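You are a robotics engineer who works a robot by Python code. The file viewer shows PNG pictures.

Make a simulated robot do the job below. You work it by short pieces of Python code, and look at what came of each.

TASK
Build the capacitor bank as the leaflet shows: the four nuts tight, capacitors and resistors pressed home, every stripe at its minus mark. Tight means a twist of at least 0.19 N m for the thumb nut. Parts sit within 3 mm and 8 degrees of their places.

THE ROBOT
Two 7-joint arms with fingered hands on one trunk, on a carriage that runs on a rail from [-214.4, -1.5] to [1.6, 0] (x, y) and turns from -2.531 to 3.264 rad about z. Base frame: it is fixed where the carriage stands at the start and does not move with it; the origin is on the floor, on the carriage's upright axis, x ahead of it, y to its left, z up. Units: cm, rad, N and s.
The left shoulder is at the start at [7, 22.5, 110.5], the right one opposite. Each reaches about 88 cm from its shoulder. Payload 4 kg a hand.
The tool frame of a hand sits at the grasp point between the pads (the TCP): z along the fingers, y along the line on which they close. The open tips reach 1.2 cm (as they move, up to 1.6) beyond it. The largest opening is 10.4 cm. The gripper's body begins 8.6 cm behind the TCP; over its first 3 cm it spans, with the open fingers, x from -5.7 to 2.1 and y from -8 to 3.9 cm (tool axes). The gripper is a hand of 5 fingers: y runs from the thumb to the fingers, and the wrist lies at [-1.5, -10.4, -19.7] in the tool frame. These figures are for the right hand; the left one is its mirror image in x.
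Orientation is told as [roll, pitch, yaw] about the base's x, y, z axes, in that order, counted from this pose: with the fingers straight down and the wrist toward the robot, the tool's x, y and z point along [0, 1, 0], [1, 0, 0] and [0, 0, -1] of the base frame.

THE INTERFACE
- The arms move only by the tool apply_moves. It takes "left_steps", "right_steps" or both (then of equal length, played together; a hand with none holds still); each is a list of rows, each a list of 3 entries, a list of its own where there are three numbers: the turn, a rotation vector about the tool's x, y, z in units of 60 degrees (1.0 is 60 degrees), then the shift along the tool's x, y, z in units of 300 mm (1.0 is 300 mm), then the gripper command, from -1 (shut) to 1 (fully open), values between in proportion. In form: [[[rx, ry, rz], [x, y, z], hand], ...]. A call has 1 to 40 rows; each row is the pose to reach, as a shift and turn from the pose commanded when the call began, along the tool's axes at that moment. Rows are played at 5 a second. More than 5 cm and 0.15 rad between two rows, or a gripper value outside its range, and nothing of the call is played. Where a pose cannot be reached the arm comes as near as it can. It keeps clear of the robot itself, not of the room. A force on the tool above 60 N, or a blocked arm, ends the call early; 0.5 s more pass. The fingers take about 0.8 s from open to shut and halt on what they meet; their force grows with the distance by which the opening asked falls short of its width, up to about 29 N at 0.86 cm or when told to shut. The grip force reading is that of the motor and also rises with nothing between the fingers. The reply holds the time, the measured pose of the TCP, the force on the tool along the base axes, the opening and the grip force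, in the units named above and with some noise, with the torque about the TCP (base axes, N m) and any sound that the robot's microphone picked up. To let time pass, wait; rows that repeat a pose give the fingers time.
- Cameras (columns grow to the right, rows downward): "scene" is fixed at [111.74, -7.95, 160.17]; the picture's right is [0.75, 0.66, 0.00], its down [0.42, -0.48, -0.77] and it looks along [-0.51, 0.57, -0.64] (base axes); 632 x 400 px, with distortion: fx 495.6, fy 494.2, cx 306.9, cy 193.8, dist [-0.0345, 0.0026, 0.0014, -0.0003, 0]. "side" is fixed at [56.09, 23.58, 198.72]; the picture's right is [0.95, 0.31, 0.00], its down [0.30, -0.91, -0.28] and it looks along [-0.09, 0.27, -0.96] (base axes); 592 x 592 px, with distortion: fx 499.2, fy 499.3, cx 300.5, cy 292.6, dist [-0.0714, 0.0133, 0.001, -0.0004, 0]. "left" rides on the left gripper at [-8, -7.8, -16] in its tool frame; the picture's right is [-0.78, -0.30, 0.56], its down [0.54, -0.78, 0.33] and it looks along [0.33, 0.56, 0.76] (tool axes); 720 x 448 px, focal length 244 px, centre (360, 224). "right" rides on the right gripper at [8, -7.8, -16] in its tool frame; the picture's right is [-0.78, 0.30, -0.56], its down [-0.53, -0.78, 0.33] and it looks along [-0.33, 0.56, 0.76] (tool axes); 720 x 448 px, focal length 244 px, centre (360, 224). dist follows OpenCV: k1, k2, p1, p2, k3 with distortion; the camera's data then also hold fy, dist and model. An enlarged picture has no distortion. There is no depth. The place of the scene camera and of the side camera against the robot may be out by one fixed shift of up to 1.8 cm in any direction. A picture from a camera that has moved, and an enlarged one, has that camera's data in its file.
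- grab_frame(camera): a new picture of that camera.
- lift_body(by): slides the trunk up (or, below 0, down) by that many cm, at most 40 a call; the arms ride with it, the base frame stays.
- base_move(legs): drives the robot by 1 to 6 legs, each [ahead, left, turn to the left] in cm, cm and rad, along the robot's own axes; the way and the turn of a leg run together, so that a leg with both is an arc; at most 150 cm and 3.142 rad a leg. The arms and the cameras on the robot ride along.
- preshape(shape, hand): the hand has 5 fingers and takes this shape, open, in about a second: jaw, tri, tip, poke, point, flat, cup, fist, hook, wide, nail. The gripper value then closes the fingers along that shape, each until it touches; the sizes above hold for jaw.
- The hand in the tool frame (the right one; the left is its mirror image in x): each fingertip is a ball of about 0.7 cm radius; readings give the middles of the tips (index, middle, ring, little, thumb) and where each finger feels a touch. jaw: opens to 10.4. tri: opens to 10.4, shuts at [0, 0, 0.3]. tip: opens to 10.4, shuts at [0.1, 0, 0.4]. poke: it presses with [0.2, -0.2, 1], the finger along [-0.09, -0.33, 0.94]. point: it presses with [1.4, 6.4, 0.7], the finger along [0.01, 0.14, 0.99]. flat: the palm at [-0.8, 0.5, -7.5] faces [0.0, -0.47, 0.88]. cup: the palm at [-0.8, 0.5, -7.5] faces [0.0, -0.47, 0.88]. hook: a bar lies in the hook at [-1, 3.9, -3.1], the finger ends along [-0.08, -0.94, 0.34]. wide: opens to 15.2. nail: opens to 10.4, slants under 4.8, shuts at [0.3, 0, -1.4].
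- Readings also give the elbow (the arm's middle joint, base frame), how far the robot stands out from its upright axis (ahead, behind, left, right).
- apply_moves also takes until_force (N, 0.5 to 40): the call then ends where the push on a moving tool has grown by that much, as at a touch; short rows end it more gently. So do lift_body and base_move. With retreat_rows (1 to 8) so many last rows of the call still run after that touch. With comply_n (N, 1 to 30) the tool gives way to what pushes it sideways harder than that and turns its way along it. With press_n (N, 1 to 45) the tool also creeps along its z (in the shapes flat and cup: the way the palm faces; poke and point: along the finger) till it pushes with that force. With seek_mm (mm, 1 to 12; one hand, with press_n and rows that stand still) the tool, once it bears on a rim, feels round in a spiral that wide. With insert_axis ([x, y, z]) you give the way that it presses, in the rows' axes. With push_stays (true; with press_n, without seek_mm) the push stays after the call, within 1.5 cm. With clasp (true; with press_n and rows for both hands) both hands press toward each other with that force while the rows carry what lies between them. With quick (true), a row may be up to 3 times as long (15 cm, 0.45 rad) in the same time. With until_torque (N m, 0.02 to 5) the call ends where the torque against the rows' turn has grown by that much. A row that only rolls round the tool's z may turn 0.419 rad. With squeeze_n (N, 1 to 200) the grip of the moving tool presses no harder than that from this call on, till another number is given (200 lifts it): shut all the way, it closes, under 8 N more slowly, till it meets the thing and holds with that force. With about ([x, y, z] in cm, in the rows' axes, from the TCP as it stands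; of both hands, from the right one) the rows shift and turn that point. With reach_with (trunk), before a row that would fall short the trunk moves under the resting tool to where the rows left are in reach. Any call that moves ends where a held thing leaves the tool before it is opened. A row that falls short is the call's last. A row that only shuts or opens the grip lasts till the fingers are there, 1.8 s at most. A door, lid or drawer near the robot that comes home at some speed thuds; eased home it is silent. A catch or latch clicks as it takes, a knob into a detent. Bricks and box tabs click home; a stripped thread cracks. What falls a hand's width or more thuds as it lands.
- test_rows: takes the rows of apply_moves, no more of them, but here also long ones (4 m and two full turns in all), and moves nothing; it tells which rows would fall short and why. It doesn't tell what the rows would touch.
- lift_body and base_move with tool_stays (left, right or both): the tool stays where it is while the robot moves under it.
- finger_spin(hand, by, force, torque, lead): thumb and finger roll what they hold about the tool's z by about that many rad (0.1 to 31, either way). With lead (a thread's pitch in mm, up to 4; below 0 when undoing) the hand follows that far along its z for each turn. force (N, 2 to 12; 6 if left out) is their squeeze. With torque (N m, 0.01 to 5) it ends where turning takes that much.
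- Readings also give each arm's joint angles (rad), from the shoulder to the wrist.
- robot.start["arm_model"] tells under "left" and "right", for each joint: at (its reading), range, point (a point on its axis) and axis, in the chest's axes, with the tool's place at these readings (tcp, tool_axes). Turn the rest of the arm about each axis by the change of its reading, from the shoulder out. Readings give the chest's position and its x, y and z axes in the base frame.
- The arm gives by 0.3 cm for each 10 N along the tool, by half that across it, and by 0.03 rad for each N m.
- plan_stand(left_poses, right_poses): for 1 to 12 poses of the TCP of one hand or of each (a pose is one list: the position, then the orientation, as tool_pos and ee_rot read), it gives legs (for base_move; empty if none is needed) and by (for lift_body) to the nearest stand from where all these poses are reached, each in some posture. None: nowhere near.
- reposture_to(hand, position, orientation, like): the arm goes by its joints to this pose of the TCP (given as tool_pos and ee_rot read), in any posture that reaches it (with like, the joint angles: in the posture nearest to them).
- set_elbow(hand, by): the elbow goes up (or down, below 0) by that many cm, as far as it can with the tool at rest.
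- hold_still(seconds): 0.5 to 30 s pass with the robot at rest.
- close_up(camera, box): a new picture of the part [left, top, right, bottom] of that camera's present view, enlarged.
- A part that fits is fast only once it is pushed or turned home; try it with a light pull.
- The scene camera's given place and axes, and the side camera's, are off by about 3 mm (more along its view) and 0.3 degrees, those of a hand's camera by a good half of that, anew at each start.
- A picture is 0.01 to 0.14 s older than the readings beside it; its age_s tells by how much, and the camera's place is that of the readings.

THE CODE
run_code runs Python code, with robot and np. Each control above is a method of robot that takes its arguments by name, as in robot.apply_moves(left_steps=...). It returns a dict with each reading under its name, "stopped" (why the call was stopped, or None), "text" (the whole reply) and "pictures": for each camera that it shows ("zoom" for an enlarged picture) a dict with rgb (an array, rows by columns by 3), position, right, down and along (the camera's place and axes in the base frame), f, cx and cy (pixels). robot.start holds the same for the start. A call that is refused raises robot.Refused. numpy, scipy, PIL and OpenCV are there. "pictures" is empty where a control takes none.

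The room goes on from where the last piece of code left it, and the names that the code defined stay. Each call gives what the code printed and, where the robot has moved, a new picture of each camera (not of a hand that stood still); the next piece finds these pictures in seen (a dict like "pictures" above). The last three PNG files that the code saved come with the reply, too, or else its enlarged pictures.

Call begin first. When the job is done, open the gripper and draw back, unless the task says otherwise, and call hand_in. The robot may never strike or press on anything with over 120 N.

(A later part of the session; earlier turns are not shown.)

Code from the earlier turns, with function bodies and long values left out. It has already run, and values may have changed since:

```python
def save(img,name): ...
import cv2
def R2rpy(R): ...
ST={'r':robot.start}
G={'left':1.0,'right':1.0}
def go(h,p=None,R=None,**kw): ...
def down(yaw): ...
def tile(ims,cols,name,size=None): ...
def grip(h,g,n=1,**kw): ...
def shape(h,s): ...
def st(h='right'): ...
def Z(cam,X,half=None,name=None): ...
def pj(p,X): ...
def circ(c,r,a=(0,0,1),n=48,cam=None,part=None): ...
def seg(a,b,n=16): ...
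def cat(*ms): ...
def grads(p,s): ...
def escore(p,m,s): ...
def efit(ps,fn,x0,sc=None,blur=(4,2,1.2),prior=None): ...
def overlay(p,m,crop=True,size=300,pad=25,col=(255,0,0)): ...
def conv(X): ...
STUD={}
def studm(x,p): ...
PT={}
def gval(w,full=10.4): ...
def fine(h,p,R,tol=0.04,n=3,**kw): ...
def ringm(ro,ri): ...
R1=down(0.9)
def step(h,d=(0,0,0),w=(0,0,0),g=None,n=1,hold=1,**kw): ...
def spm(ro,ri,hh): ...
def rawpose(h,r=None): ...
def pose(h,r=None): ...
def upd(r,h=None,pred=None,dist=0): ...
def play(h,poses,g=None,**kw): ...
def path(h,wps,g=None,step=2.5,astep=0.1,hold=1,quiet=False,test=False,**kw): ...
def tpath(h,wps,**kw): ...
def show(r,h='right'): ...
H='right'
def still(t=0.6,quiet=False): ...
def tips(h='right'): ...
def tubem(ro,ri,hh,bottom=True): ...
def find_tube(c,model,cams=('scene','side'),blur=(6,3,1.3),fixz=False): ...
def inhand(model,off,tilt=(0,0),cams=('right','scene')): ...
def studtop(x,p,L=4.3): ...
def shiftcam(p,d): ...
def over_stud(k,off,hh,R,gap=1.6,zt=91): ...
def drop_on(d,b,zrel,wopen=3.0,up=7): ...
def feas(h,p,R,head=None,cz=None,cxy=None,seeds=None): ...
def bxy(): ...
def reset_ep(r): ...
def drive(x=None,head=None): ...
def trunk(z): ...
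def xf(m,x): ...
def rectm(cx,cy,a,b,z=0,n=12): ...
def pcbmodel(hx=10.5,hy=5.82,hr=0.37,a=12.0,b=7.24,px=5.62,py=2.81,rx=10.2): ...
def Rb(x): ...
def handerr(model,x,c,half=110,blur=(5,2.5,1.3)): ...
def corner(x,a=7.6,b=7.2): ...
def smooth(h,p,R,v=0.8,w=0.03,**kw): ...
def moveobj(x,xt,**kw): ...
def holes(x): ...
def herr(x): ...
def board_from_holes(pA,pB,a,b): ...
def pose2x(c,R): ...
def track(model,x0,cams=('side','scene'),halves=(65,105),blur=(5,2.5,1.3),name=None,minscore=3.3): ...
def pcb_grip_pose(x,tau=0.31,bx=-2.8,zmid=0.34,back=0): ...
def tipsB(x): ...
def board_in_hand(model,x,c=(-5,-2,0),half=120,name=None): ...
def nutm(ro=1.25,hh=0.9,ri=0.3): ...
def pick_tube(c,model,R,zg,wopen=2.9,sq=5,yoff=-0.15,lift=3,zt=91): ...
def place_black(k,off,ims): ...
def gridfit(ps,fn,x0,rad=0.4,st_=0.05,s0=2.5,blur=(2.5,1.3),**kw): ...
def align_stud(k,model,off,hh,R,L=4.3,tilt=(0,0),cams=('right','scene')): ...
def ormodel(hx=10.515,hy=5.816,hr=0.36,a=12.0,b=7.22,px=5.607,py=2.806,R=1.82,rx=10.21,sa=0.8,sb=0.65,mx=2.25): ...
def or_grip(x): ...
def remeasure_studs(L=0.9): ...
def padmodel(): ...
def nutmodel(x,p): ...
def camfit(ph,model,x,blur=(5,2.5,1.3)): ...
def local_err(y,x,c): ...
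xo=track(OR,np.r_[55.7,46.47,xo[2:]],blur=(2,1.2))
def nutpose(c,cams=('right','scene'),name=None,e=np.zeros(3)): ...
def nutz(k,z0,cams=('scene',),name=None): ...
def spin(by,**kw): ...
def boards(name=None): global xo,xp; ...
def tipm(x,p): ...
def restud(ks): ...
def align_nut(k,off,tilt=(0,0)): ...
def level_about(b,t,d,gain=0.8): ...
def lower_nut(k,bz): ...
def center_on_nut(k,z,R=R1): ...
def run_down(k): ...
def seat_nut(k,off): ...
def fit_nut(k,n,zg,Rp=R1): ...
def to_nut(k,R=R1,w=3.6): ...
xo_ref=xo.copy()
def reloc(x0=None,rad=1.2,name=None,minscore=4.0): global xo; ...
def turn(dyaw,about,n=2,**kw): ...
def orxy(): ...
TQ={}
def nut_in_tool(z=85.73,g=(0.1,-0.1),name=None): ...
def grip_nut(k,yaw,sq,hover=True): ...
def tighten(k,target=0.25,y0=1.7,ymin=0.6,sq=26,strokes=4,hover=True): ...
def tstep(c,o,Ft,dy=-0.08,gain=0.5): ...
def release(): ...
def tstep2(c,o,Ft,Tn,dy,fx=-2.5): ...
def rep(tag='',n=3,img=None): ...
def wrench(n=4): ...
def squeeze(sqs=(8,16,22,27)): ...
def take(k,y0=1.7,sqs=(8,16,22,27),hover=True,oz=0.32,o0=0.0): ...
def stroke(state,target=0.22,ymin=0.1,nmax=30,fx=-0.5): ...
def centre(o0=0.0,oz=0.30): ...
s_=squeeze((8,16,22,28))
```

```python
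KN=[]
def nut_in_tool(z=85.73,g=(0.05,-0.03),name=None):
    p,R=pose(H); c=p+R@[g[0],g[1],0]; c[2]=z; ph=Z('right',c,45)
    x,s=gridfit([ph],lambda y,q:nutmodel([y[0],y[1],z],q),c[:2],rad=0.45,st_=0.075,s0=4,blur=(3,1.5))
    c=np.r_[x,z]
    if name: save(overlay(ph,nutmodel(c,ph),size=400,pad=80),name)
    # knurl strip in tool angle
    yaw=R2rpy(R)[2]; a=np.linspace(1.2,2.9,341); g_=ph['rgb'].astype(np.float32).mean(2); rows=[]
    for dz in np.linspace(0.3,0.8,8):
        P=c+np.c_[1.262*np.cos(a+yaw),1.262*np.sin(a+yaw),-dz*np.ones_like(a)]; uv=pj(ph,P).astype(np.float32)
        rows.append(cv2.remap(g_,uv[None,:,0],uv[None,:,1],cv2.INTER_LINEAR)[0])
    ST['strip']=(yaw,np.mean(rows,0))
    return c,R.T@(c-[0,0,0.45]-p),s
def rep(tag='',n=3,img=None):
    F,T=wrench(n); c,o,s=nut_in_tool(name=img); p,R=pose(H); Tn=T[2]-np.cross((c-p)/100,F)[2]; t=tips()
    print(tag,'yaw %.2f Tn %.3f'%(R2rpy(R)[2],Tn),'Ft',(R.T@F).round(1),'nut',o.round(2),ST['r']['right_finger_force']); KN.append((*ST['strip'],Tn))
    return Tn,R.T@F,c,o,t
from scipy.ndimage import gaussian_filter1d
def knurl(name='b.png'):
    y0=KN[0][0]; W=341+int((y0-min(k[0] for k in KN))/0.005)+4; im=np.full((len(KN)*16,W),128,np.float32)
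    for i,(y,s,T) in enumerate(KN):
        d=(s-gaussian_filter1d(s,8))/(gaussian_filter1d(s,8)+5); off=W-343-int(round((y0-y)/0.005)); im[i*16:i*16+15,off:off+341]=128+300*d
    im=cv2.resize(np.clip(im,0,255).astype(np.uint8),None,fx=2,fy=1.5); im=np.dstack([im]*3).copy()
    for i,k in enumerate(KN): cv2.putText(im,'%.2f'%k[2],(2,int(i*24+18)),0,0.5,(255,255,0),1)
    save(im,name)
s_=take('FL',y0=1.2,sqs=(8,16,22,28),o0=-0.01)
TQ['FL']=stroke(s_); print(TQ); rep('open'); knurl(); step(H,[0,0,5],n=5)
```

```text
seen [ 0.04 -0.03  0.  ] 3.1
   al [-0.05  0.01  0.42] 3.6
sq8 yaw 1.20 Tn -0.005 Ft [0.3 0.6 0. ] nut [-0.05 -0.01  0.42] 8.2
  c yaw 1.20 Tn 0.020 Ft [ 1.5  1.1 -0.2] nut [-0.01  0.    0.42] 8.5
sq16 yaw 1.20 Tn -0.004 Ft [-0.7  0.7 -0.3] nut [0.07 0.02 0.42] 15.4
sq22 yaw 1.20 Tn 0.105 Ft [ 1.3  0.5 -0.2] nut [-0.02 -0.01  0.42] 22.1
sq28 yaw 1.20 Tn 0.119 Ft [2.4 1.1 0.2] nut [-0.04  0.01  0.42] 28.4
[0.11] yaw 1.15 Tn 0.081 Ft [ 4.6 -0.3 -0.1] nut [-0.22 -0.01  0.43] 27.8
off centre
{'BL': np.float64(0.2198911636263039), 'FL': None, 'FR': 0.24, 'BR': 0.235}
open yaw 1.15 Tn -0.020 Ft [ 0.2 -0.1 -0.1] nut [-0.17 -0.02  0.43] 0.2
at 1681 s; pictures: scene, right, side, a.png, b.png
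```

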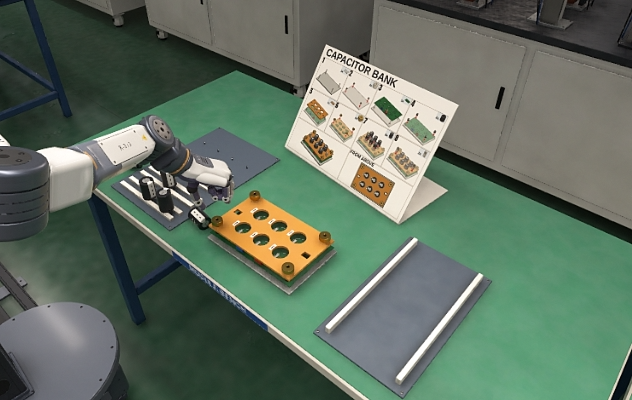

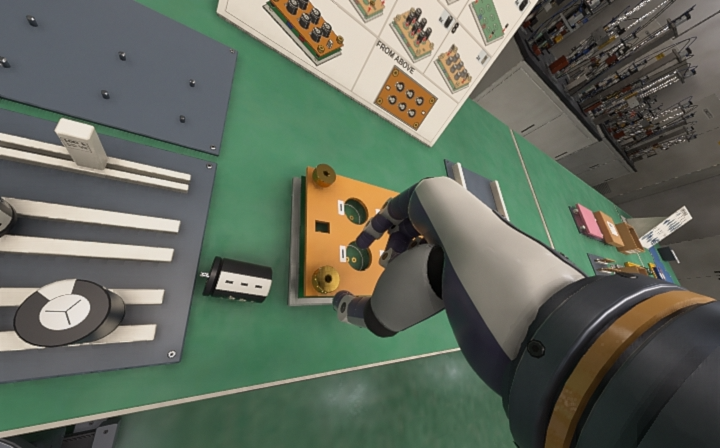

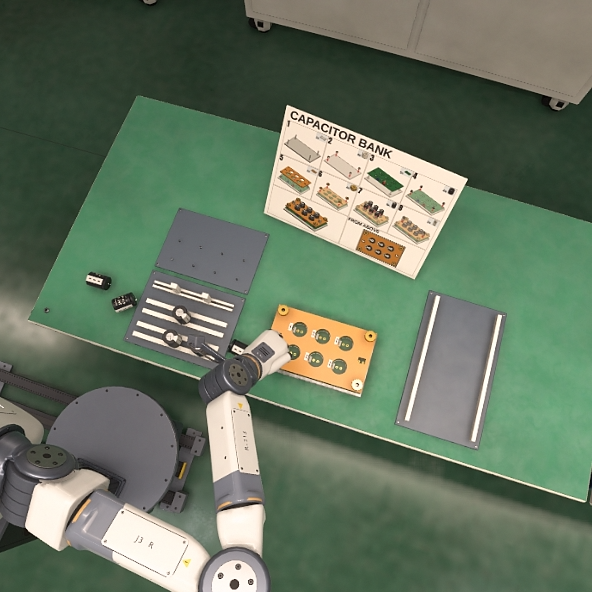

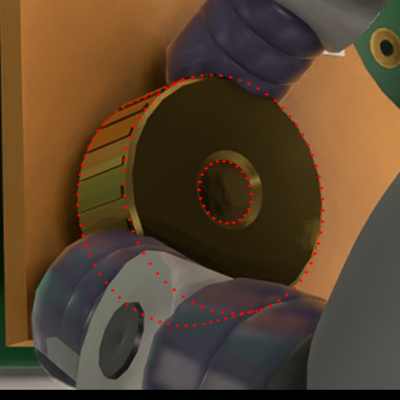

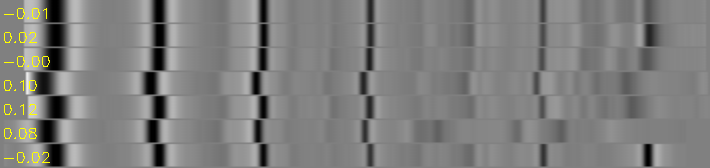

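```python
KN.clear()
s_=take('FL',y0=1.1,sqs=(8,16,22,27),o0=0.01,oz=0.25,hover=False)
TQ['FL']=stroke(s_); print(TQ); rep('open'); knurl(); step(H,[0,0,5],n=5)
```

```text
seen [0.05 0.06 0.  ] 3.3
   al [-0.02  0.    0.56] 3.7
   al [-0.01 -0.01  0.32] 3.7
sq8 yaw 1.10 Tn 0.010 Ft [ 0.2  1.1 -0.1] nut [-0.02 -0.04  0.32] 7.5
sq16 yaw 1.09 Tn 0.014 Ft [2.2 0.8 0. ] nut [-0.15 -0.    0.44] 15.1
  c yaw 1.10 Tn 0.065 Ft [ 4.6  0.4 -0.2] nut [-0.19 -0.02  0.41] 15.9
sq22 yaw 1.10 Tn 0.060 Ft [ 5.2  1.  -0.1] nut [-0.2  -0.04  0.38] 21.9
  c yaw 1.10 Tn 0.064 Ft [ 7.5  1.8 -0.1] nut [-0.16 -0.03  0.35] 21.9
sq27 yaw 1.10 Tn -0.014 Ft [ 7.1  1.6 -0. ] nut [-0.14 -0.05  0.33] 27.2
  c yaw 1.10 Tn 0.027 Ft [8.3 2.4 0.2] nut [-0.12 -0.06  0.32] 27.2
[0.03] yaw 1.05 Tn 0.021 Ft [ 7.8  1.  -0.1] nut [-0.16 -0.08  0.3 ] 26.9
off centre
{'BL': np.float64(0.2198911636263039), 'FL': None, 'FR': 0.24, 'BR': 0.235}
open yaw 1.05 Tn 0.001 Ft [-0.1 -0.4  0. ] nut [-0.21 -0.07  0.29] 0.0
at 1707 s; pictures: scene, right, side, a.png, b.png
```

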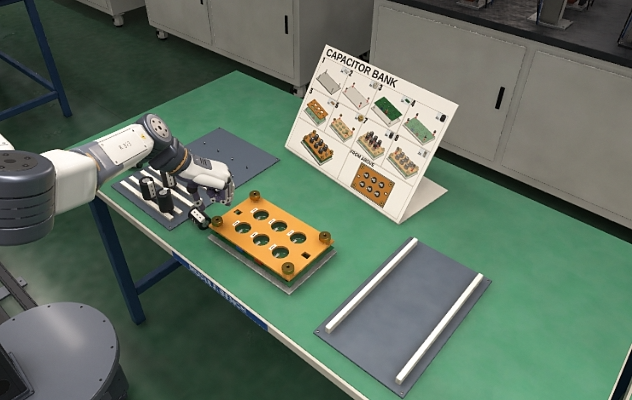

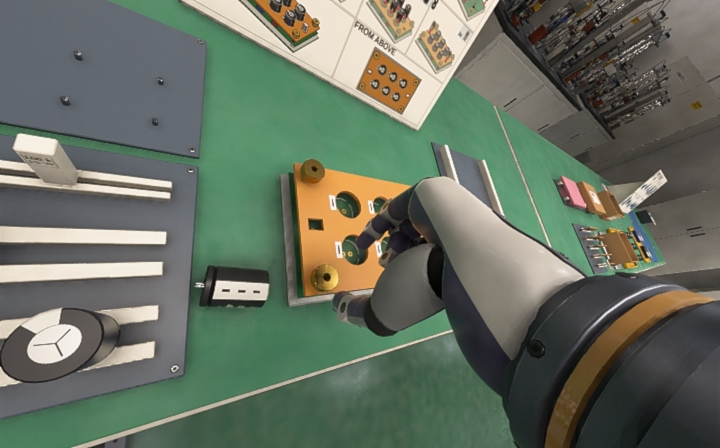

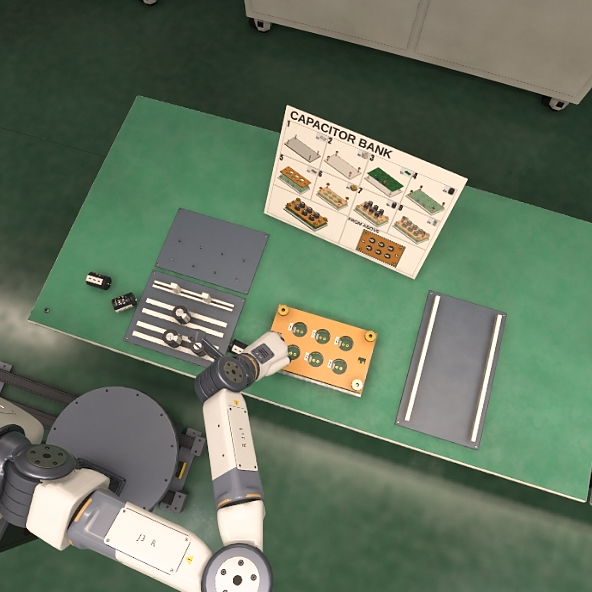

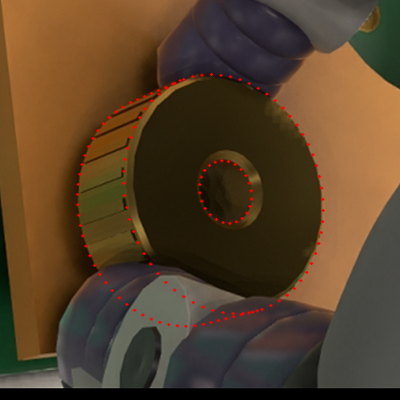

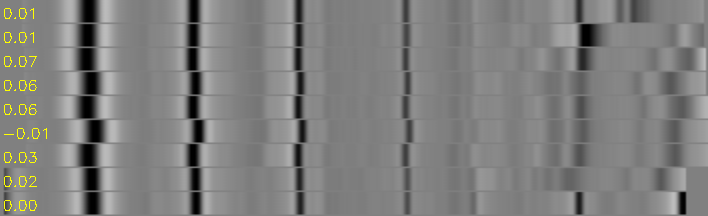

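```python
tpath(H,[([46,44,96],R1)],quiet=True)
drive(-13,1.5); st()
tpath(H,[([33,58,97],R1)],quiet=True); reloc()
def squeeze(sqs=(8,16,22,27)):
    for q in sqs:
        grip(H,-1,n=3,squeeze_n=q); out=rep('sq%d'%q,n=2,img='a.png')
        if abs(out[3][0]-0.02)>0.14 or abs(out[1][0])>4: grip(H,gval(3.9),n=4); return None
    if ST['r']['right_finger_force']<0.85*q: grip(H,gval(3.9),n=4); return None
    return out
KN.clear()
s_=take('FL',y0=1.05,sqs=(8,16,22,27),o0=0.0,oz=0.27)
for i in range(3):
    if s_ is None: centre(0,0.27); s_=squeeze()
if s_: TQ['FL']=stroke(s_); print(TQ); rep('open'); knurl(); step(H,[0,0,5],n=5)
```

```text
base [-13.     -0.16    1.501] None
   q [0.581, 1.504, -0.641, 2.124, 0.878, -1.326, 1.276] elbow [44.06, 6.37, 116.39] chest [-13.0, -0.16, 118.42]
holder [54.608 45.532  0.016] 5.39
seen [ 0.1  -0.02  0.  ] 3.2
   al [-0.09  0.03  0.5 ] 3.8
   al [-0.02  0.09  0.47] 3.9
   al [ 0.07 -0.04  0.26] 3.8
   al [ 0.07 -0.03  0.26] 3.8
   al [-0.07  0.06  0.27] 3.9
   al [-0.02 -0.03  0.28] 3.8
sq8 yaw 1.05 Tn -0.040 Ft [-1.3  2.6 -2.8] nut [ 0.04 -0.11  0.3 ] 7.9
sq16 yaw 1.05 Tn 0.038 Ft [-1.6  2.8 -3. ] nut [ 0.   -0.11  0.31] 15.4
sq22 yaw 1.05 Tn 0.018 Ft [ 0.3  2.3 -3.5] nut [-0.11 -0.04  0.31] 22.0
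sq27 yaw 1.05 Tn 0.002 Ft [-4.  10.1 -0.3] nut [-0.2   0.32 -0.05] 27.2
   al [-0.33 -0.28  0.22] 1.4
   al [-0.04 -0.72  0.25] 2.2
   al [ 0.43 -0.76  0.19] 3.6
   al [ 0.1  -0.16  0.28] 3.9
   al [-0.02 -0.11  0.26] 3.9
sq8 yaw 1.05 Tn 0.015 Ft [-0.5 -0.4 -0.3] nut [-0.01 -0.1   0.24] 8.3
sq16 yaw 1.05 Tn -0.109 Ft [-2.8 -0.6 -0.6] nut [ 0.16 -0.12  0.23] 16.2
sq22 yaw 1.05 Tn 0.121 Ft [ 0.6  0.2 -0. ] nut [-0.03 -0.12  0.22] 22.0
sq27 yaw 1.05 Tn 0.122 Ft [ 1.3 -0.5 -0.4] nut [-0.05 -0.11  0.21] 27.2
[0.08] yaw 1.02 Tn 0.089 Ft [2.6 0.3 0.1] nut [-0.06 -0.11  0.2 ] 26.5
[0.02] yaw 0.95 Tn 0.089 Ft [ 2.   0.3 -0. ] nut [-0.06 -0.12  0.2 ] 27.0
[0.12] yaw 0.90 Tn 0.182 Ft [2.4 0.6 0.2] nut [-0.05 -0.11  0.2 ] 27.4
[0.18] yaw 0.86 Tn 0.169 Ft [-0.6  0.1 -0.2] nut [-0.02 -0.13  0.19] 26.8
[0.18] yaw 0.82 Tn 0.183 Ft [-0.4 -0.2 -0.1] nut [-0.01 -0.12  0.19] 26.8
[0.19] yaw 0.78 Tn 0.187 Ft [ 0.   0.3 -0. ] nut [-0.01 -0.13  0.2 ] 26.7
[0.19] yaw 0.74 Tn 0.206 Ft [-2.7  0.1 -0.3] nut [ 0.   -0.14  0.19] 27.0
[0.18] yaw 0.70 Tn 0.199 Ft [-0.5  0.2 -0. ] nut [ 0.04 -0.15  0.18] 27.0
[0.16] yaw 0.66 Tn 0.180 Ft [-0.2  0.3  0.1] nut [ 0.04 -0.16  0.17] 27.0
[0.17] yaw 0.62 Tn 0.190 Ft [-0.1  0.1  0.2] nut [ 0.02 -0.15  0.15] 26.7
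[0.21] yaw 0.58 Tn 0.221 Ft [-1.2 -0.1 -0.1] nut [ 0.   -0.16  0.15] 27.1
[0.21] yaw 0.54 Tn 0.196 Ft [-0.7  0.4  0.1] nut [ 0.03 -0.16  0.14] 26.7
[0.23] yaw 0.50 Tn 0.227 Ft [-1. -2. -0.] nut [ 0.07 -0.2   0.14] 27.4
[0.20] yaw 0.46 Tn 0.235 Ft [-2.7  0.1  0. ] nut [ 0.06 -0.18  0.14] 27.2
[0.24] yaw 0.42 Tn 0.231 Ft [-1.3  0.4 -0.2] nut [ 0.05 -0.17  0.18] 26.9
{'BL': np.float64(0.2198911636263039), 'FL': np.float64(0.23324507879154105), 'FR': 0.24, 'BR': 0.235}
open yaw 0.41 Tn -0.010 Ft [-0.1  0.2  0.1] nut [-0.01 -0.13  0.2 ] 0.0
at 1797 s; pictures: scene, right, left, side, a.png, b.png
```

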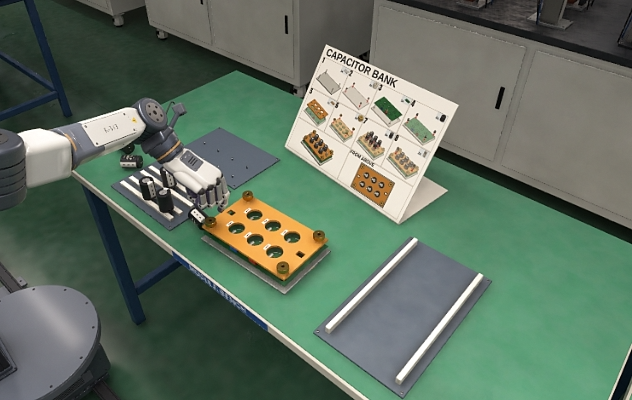

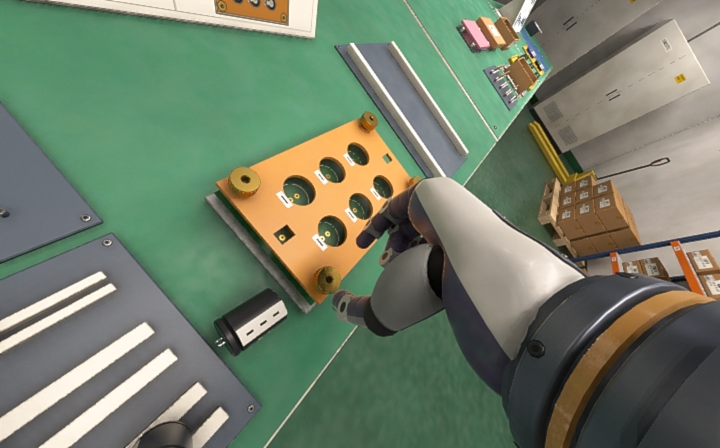

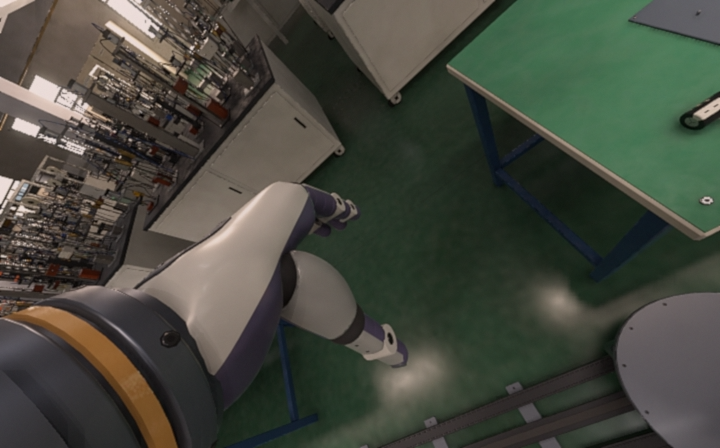

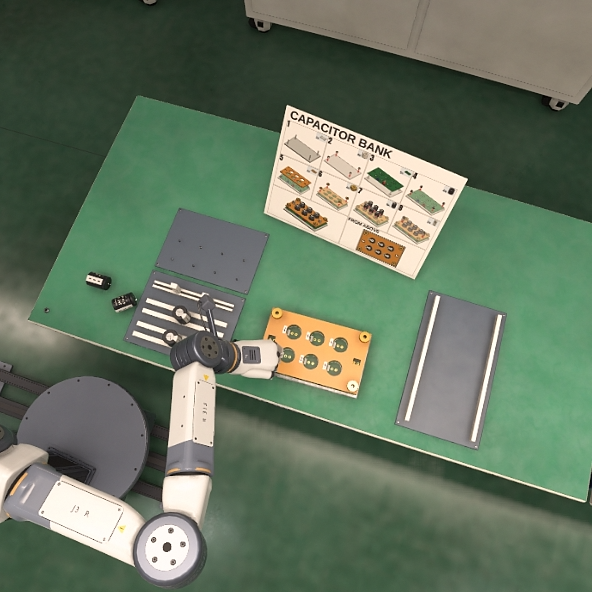

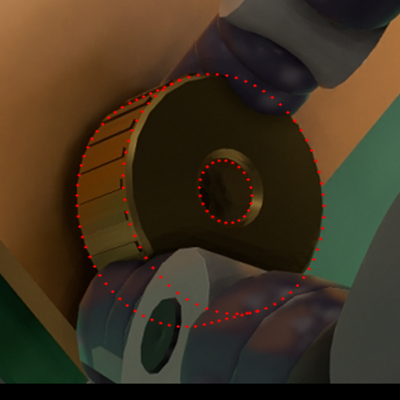

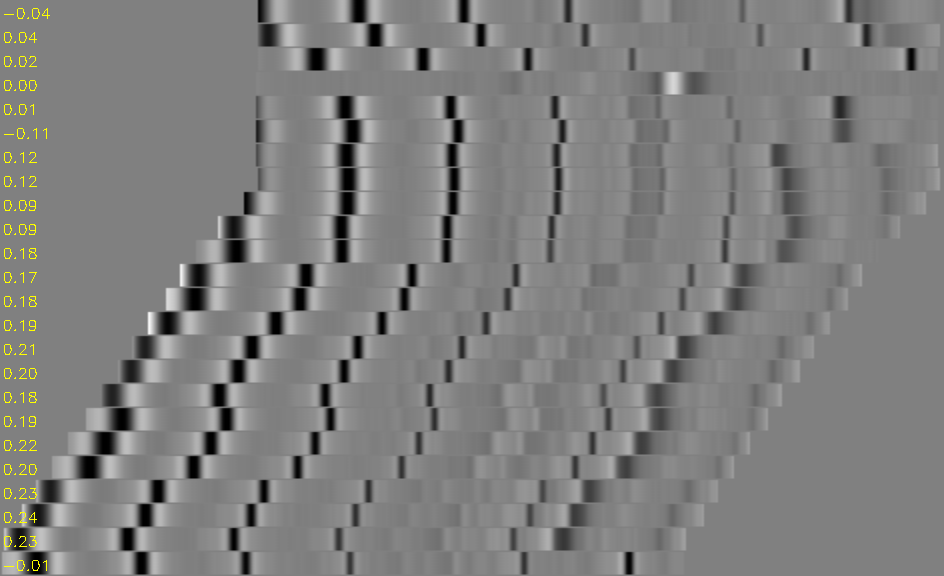

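```python
tpath(H,[([42,42,96],down(0.6)),([33,58,97],R1)],quiet=True); reloc(rad=2.1,name='a.png'); print(STUD)
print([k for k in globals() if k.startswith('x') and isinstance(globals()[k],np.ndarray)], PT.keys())
```

```text
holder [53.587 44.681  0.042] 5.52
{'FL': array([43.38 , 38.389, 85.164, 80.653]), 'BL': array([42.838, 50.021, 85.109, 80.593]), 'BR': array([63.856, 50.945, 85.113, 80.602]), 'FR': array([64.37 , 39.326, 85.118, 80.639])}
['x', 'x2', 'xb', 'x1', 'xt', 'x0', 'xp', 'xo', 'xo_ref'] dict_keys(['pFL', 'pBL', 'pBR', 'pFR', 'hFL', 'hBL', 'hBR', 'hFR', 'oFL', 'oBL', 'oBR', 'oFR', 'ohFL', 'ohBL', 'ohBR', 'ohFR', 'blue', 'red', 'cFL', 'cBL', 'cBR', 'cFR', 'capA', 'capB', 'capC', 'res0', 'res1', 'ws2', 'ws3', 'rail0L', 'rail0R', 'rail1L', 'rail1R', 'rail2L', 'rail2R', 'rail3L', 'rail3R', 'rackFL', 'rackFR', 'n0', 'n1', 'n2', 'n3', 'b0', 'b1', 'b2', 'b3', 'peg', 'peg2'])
at 1800 s; pictures: scene, right, side, a.png
```

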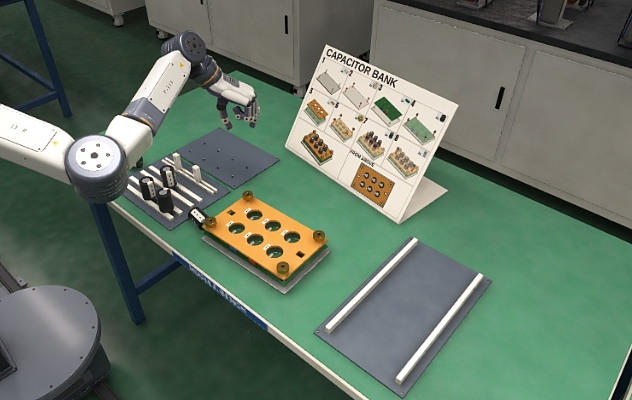

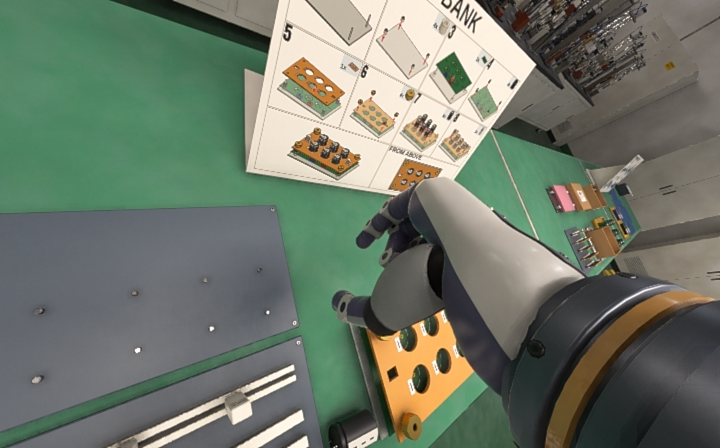

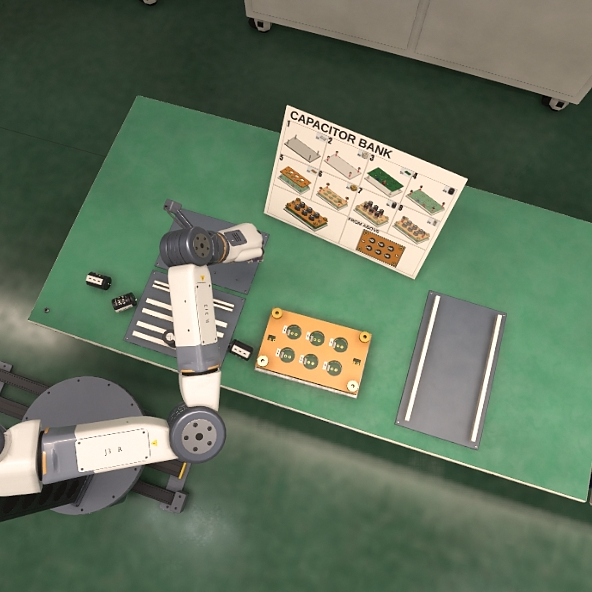

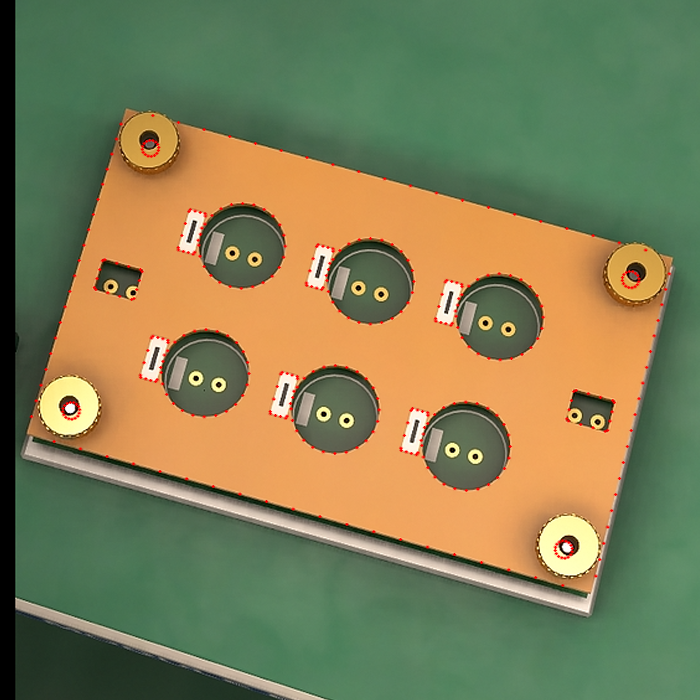

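```python
print(xo_ref)
def squeeze(sqs=(8,16,22,27)):
    for q in sqs:
        grip(H,-1,n=3,squeeze_n=q); out=rep('sq%d'%q,n=2,img='a.png')
        if abs(out[3][0]-0.025)>0.115 or abs(out[1][0])>3.5 or abs(out[1][2])>1.5: grip(H,gval(3.9),n=4); return None
    if ST['r']['right_finger_force']<0.85*q: grip(H,gval(3.9),n=4); return None
    return out
KN.clear()
tpath(H,[([50,48,96],R1),([63,41,93],down(1.0))],quiet=True)
s_=take('FR',y0=1.0,sqs=(8,16,22,27),o0=0.01,oz=0.33)
for i in range(3):
    if s_ is None: centre(0.01,0.33); s_=squeeze()
if s_: TQ['FR']=stroke(s_); print(TQ); rep('open'); knurl(); step(H,[0,0,5],n=5)
```

```text
[55.687 46.465 84.1    0.     0.    -0.097]
seen [0.09 0.05 0.  ] 3.4
   al [-0.19  0.15  0.74] 4.0
   al [ 0.05 -0.09  0.28] 3.8
sq8 yaw 1.00 Tn -0.010 Ft [-0.5 -0.   0.1] nut [ 0.05 -0.08  0.27] 8.1
sq16 yaw 1.00 Tn -0.041 Ft [-1.4 -0.2  0.3] nut [ 0.11 -0.07  0.26] 16.2
sq22 yaw 1.00 Tn -0.058 Ft [-1.9 -1.5  0.1] nut [ 0.11 -0.05  0.27] 21.8
sq27 yaw 1.00 Tn 0.014 Ft [-1.  -1.3  0.2] nut [ 0.08 -0.04  0.27] 27.4
[0.03] yaw 0.94 Tn 0.083 Ft [ 0.2 -0.3 -0.1] nut [ 0.05 -0.03  0.28] 27.2
[0.05] yaw 0.88 Tn 0.090 Ft [ 0.2 -0.3  0.1] nut [-0.02 -0.02  0.28] 26.4
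[0.14] yaw 0.82 Tn 0.137 Ft [-0.2 -0.1  0.1] nut [-0.03 -0.    0.29] 27.2
[0.24] yaw 0.78 Tn 0.184 Ft [-1.3 -0.4  0. ] nut [0.02 0.02 0.28] 27.0
[0.25] yaw 0.74 Tn 0.207 Ft [-0.9 -0.3 -0.2] nut [0.02 0.04 0.28] 26.9
[0.20] yaw 0.70 Tn 0.157 Ft [ 0.2 -0.4  0. ] nut [-0.04  0.03  0.26] 27.1
[0.21] yaw 0.66 Tn 0.200 Ft [ 2.3 -1.   0. ] nut [-0.04  0.01  0.25] 26.7
[0.21] yaw 0.62 Tn 0.217 Ft [ 2.1 -1.1 -0.1] nut [-0.1   0.03  0.28] 27.1
[0.20] yaw 0.58 Tn 0.246 Ft [ 1.3 -0.5 -0. ] nut [0.   0.04 0.29] 27.2
{'BL': np.float64(0.2198911636263039), 'FL': np.float64(0.23324507879154105), 'FR': np.float64(0.23160747170741774), 'BR': 0.235}
open yaw 0.58 Tn 0.003 Ft [-0.  -0.1  0.3] nut [0.01 0.03 0.28] 0.1
at 1845 s; pictures: scene, right, side, a.png, b.png
```

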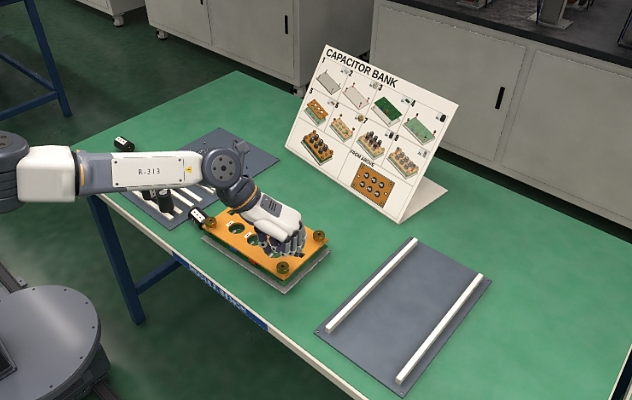

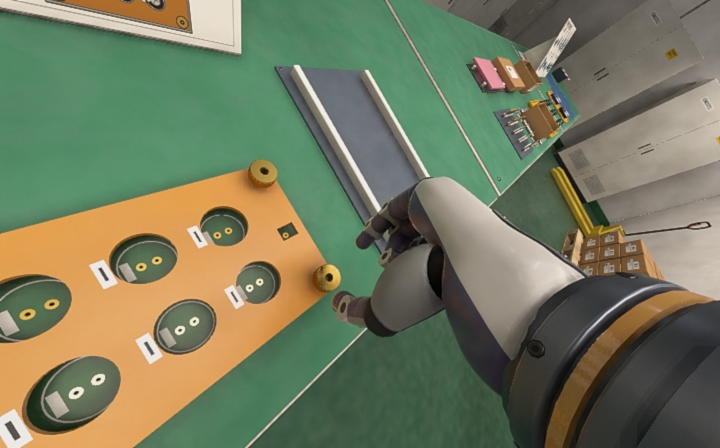

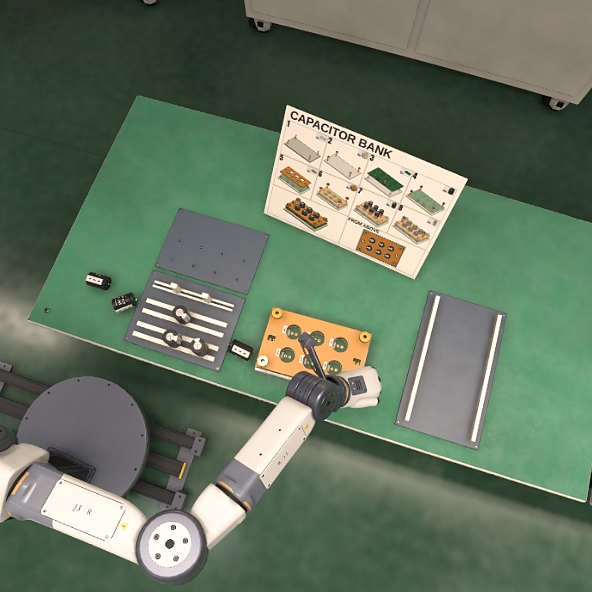

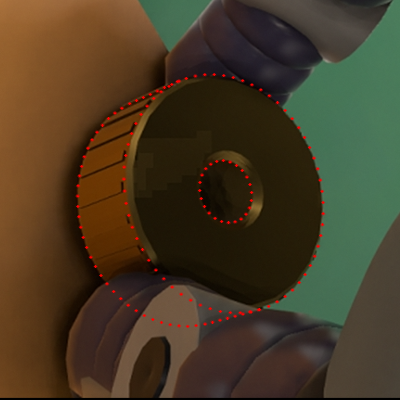

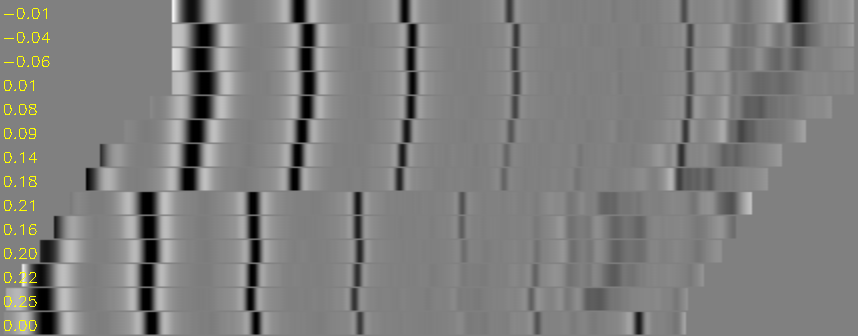

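```python
tpath(H,[([55,48,96],R1)],quiet=True); drive(-3,1.5)
KN.clear()
s_=take('BR',y0=0.9,sqs=(8,16,22,27),o0=0.0,oz=0.33)
for i in range(3):
    if s_ is None: centre(0.0,0.33); s_=squeeze()
if s_: TQ['BR']=stroke(s_,ymin=-0.1); print(TQ); rep('open'); knurl(); step(H,[0,0,5],n=5)
```

```text
base [-3.06  -0.06   1.499] None
seen [ 0.09 -0.09  0.  ] 3.6
   al [0.1  0.08 0.48] 3.8
   al [-0.05  0.1   0.48] 4.0
   al [-0.08  0.12  0.43] 4.1
   al [-0.04  0.    0.39] 4.1
   al [ 0.11 -0.03  0.29] 3.7
   al [-0.07  0.02  0.44] 4.1
   al [-0.07  0.02  0.44] 4.1
   al [ 0.12 -0.04  0.18] 3.7
   al [-0.03 -0.01  0.38] 4.0
sq8 yaw 0.90 Tn 0.019 Ft [0.5 1.8 0. ] nut [-0.05 -0.05  0.37] 8.2
sq16 yaw 0.90 Tn 0.009 Ft [ 0.7  1.9 -0.1] nut [-0.05 -0.08  0.37] 15.9
sq22 yaw 0.90 Tn 0.084 Ft [ 0.4  1.6 -0.1] nut [-0.05 -0.05  0.37] 22.0
sq27 yaw 0.90 Tn 0.115 Ft [0.  0.7 0.3] nut [-0.04 -0.05  0.36] 27.0
[0.06] yaw 0.84 Tn 0.046 Ft [-3.7 -0.6 -0.1] nut [ 0.26 -0.07  0.29] 26.9
off centre
{'BL': np.float64(0.2198911636263039), 'FL': np.float64(0.23324507879154105), 'FR': np.float64(0.23160747170741774), 'BR': None}
open yaw 0.83 Tn 0.007 Ft [ 0.1  0.  -0.2] nut [ 0.01 -0.09  0.28] 0.0
at 1881 s; pictures: scene, right, left, side, a.png, b.png
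```

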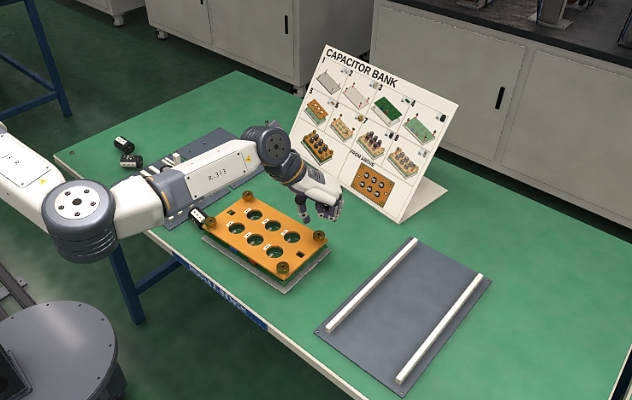

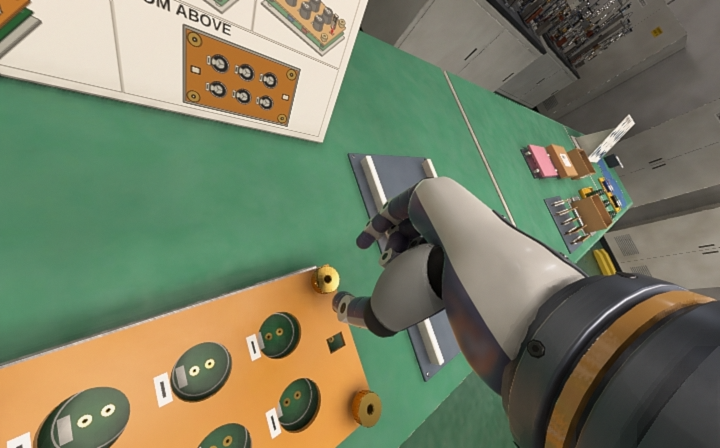

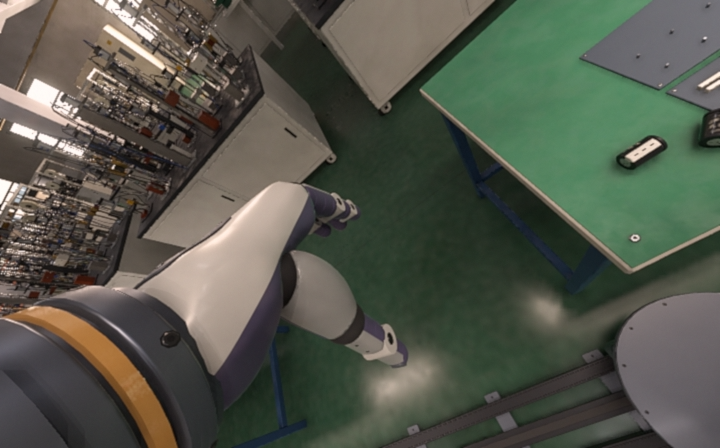

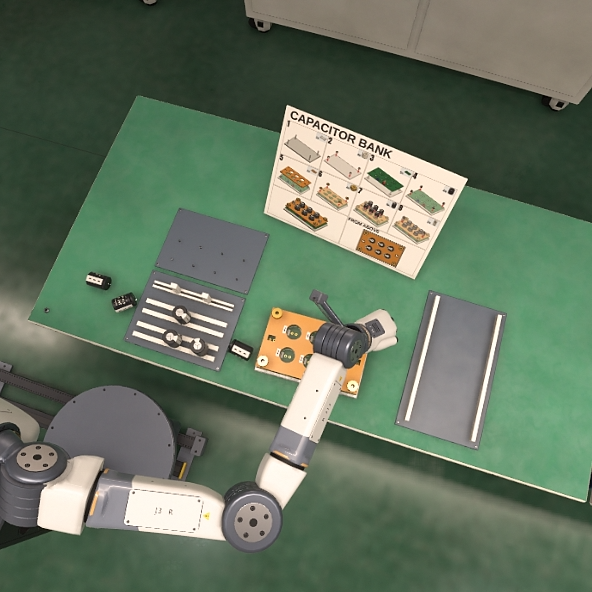

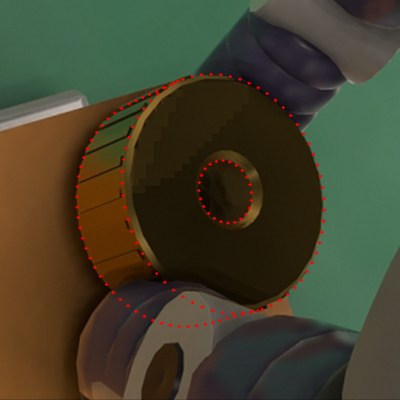

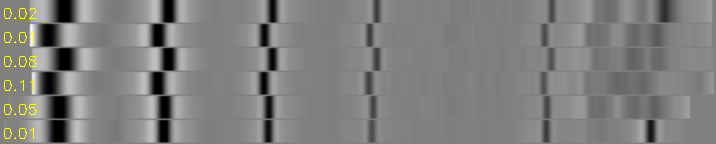

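```python
KN.clear()
s_=take('BR',y0=1.08,sqs=(8,16,22,27),o0=0.0,oz=0.30,hover=False)
for i in range(3):
    if s_ is None: centre(0.0,0.30); s_=squeeze()
if s_: TQ['BR']=stroke(s_,ymin=-0.1); print(TQ); rep('open'); knurl(); step(H,[0,0,5],n=5)
```

```text
seen [ 0.1  -0.09  0.  ] 3.6
   al [-0.12  0.05  0.45] 3.8
   al [-0.03  0.04  0.45] 3.9
   al [-0.07  0.07  0.41] 3.9
   al [-0.05  0.05  0.38] 3.9
   al [ 0.08 -0.01  0.38] 3.9
   al [-0.02 -0.04  0.38] 4.0
sq8 yaw 1.09 Tn 0.005 Ft [ 0.   0.6 -0.1] nut [-0.03 -0.    0.37] 7.7
sq16 yaw 1.09 Tn -0.040 Ft [-2.9  1.3 -0.1] nut [ 0.05 -0.01  0.34] 16.4
sq22 yaw 1.09 Tn 0.030 Ft [-2.4  1.1 -0.4] nut [ 0.   -0.    0.32] 21.8
sq27 yaw 1.09 Tn 0.015 Ft [-2.6  1.2 -0. ] nut [ 0.01 -0.01  0.31] 27.0
[0.05] yaw 1.03 Tn 0.060 Ft [-0.3  0.2 -0.6] nut [ 0.03 -0.06  0.28] 27.2
[0.16] yaw 0.97 Tn 0.154 Ft [ 0.4  0.  -0.4] nut [ 0.02 -0.05  0.27] 27.1
[0.20] yaw 0.93 Tn 0.210 Ft [ 0.4  0.2 -1.6] nut [-0.01 -0.06  0.26] 27.1
[0.22] yaw 0.89 Tn 0.239 Ft [-0.4 -0.7 -1.4] nut [ 0.06 -0.07  0.26] 27.0
[0.24] yaw 0.85 Tn 0.256 Ft [-0.5 -0.2  0.1] nut [ 0.08 -0.06  0.27] 26.6
{'BL': np.float64(0.2198911636263039), 'FL': np.float64(0.23324507879154105), 'FR': np.float64(0.23160747170741774), 'BR': np.float64(0.2477558652688423)}
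open yaw 0.84 Tn -0.013 Ft [ 0.1  0.1 -0.1] nut [ 0.03 -0.06  0.22] 0.0
at 1920 s; pictures: scene, side, a.png, b.png
```

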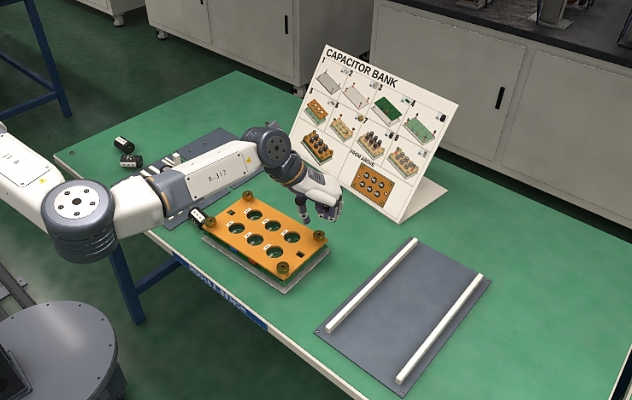

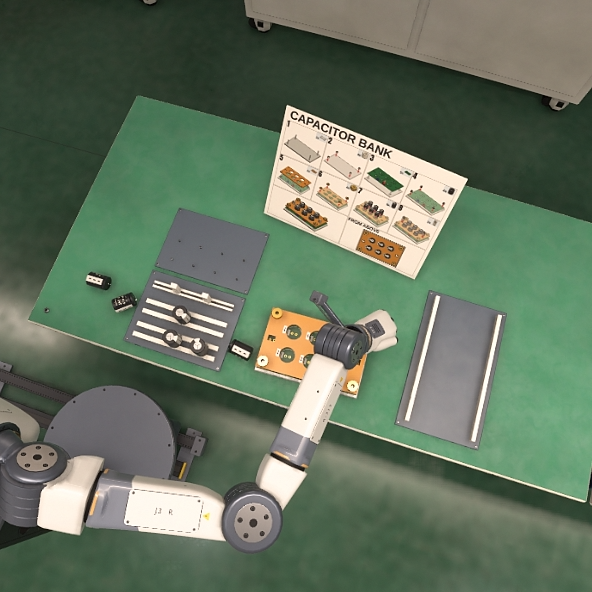

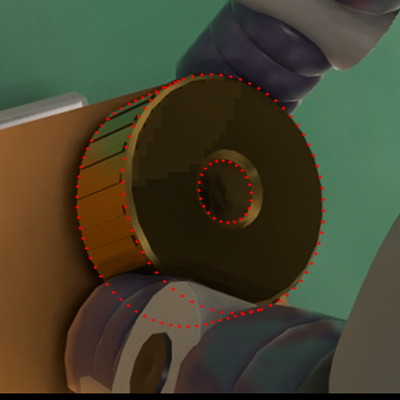

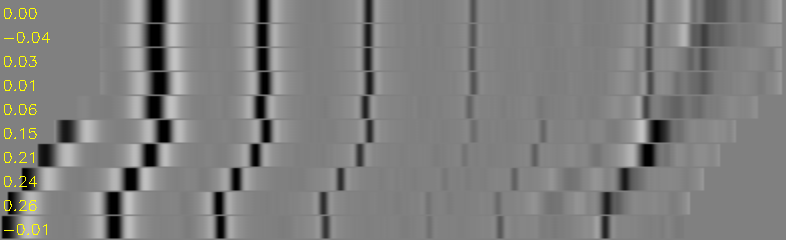

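```python
tpath(H,[([55,52,97],R1)],quiet=True); drive(-12,1.5)
tpath(H,[([33,58,97],R1)],quiet=True); reloc()
shape(H,'poke'); print(tips(),ST['r']['right_gripper_width'],G[H])
HOLE={(i,j):np.array([5.607*i,2.806*j,0]) for i in (-1,0,1) for j in (-1,1)}
hc=xo[:3]+Rb(xo)@HOLE[(0,1)]; print(hc)
tpath(H,[([hc[0],hc[1],92],R1)],quiet=True)
p,R=pose(H); t=tips()[0]; print(t)
tile([overlay(Z(c,p,40),circ(p+R@t,0.1,[0,0,1]),size=500,pad=500) for c in ('scene',)],1,'a.png')
```

```text
base [-12.1   -0.12   1.5 ] None
holder [53.589 44.678  0.042] 5.53
[[ 0.18  0.59  0.54]
 [-0.88 -0.37 -4.24]
 [-2.49 -0.73 -5.27]
 [-3.87 -0.9  -5.52]
 [ 1.08  0.02 -3.69]] 0.03 1.0
[53.457 47.494 84.1  ]
[0.2  0.12 0.33]
at 1929 s; pictures: scene, right, left, side, a.png
```

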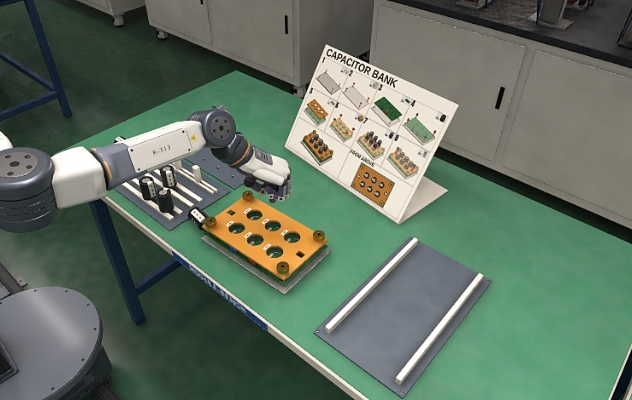

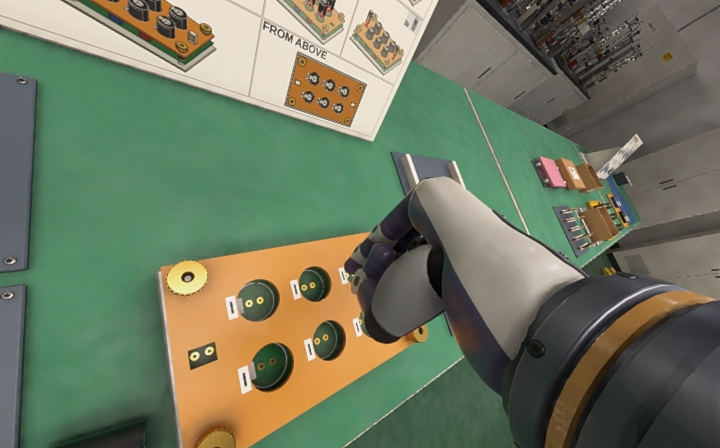

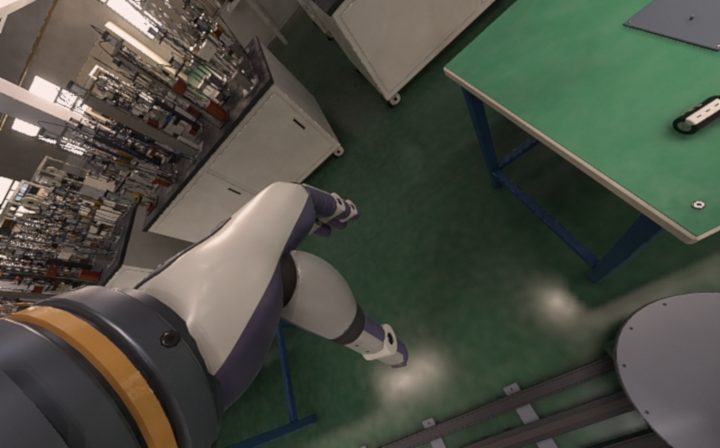

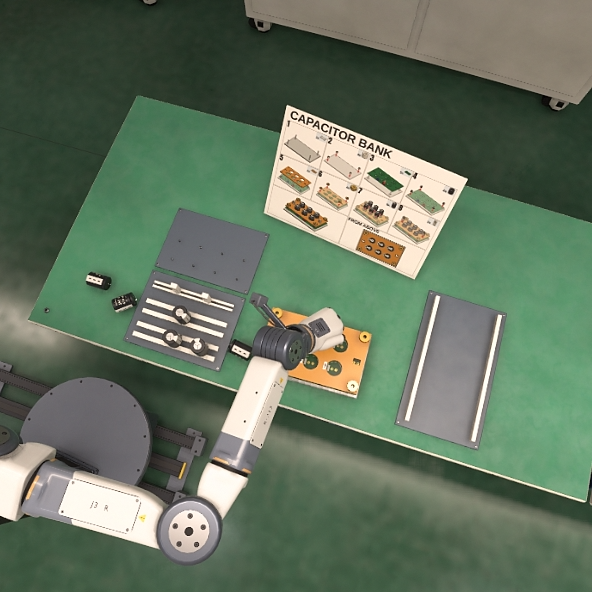

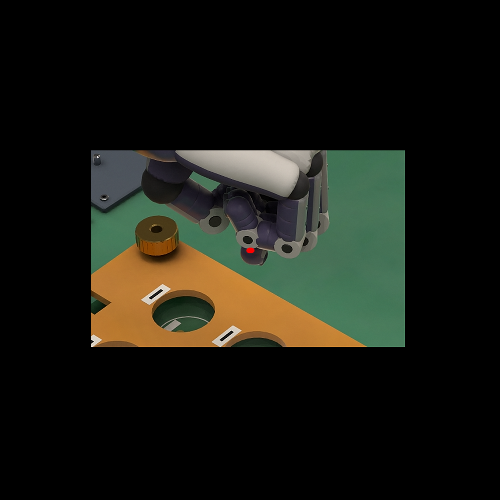

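```python
t=hc-R1@[0.2,0.12,0]; t[2]=84.1
r=go(H,t,R1,step=0.5,until_force=3,quiet=True); assert not r['stopped']
d=np.array([0.83,0.56,0])
for i in range(7):
    r=step(H,d*0.5,n=3); print(i,r['right_contact_force'],r['stopped'])
    if np.linalg.norm(r['right_contact_force'])>16: break
step(H,-d*0.8,n=3); step(H,[0,0,8],n=8)
tpath(H,[([33,58,97],R1)],quiet=True); reloc(x0=xo+[1.8,1.2,0,0,0,-0.04],rad=1.5,name='a.png')
```

```text
0 [0.5, 0.8, 0.0] None
1 [-0.6, -0.9, 0.4] None
2 [-2.8, -3.6, 2.2] None
3 [-4.8, -7.9, 2.8] None
4 [-7.5, -8.1, 1.6] None
5 [-6.1, -6.8, -0.4] None
6 [-10.8, -9.3, 0.6] None
holder [54.155 45.304  0.02 ] 5.5
at 1946 s; pictures: scene, right, side, a.png
```

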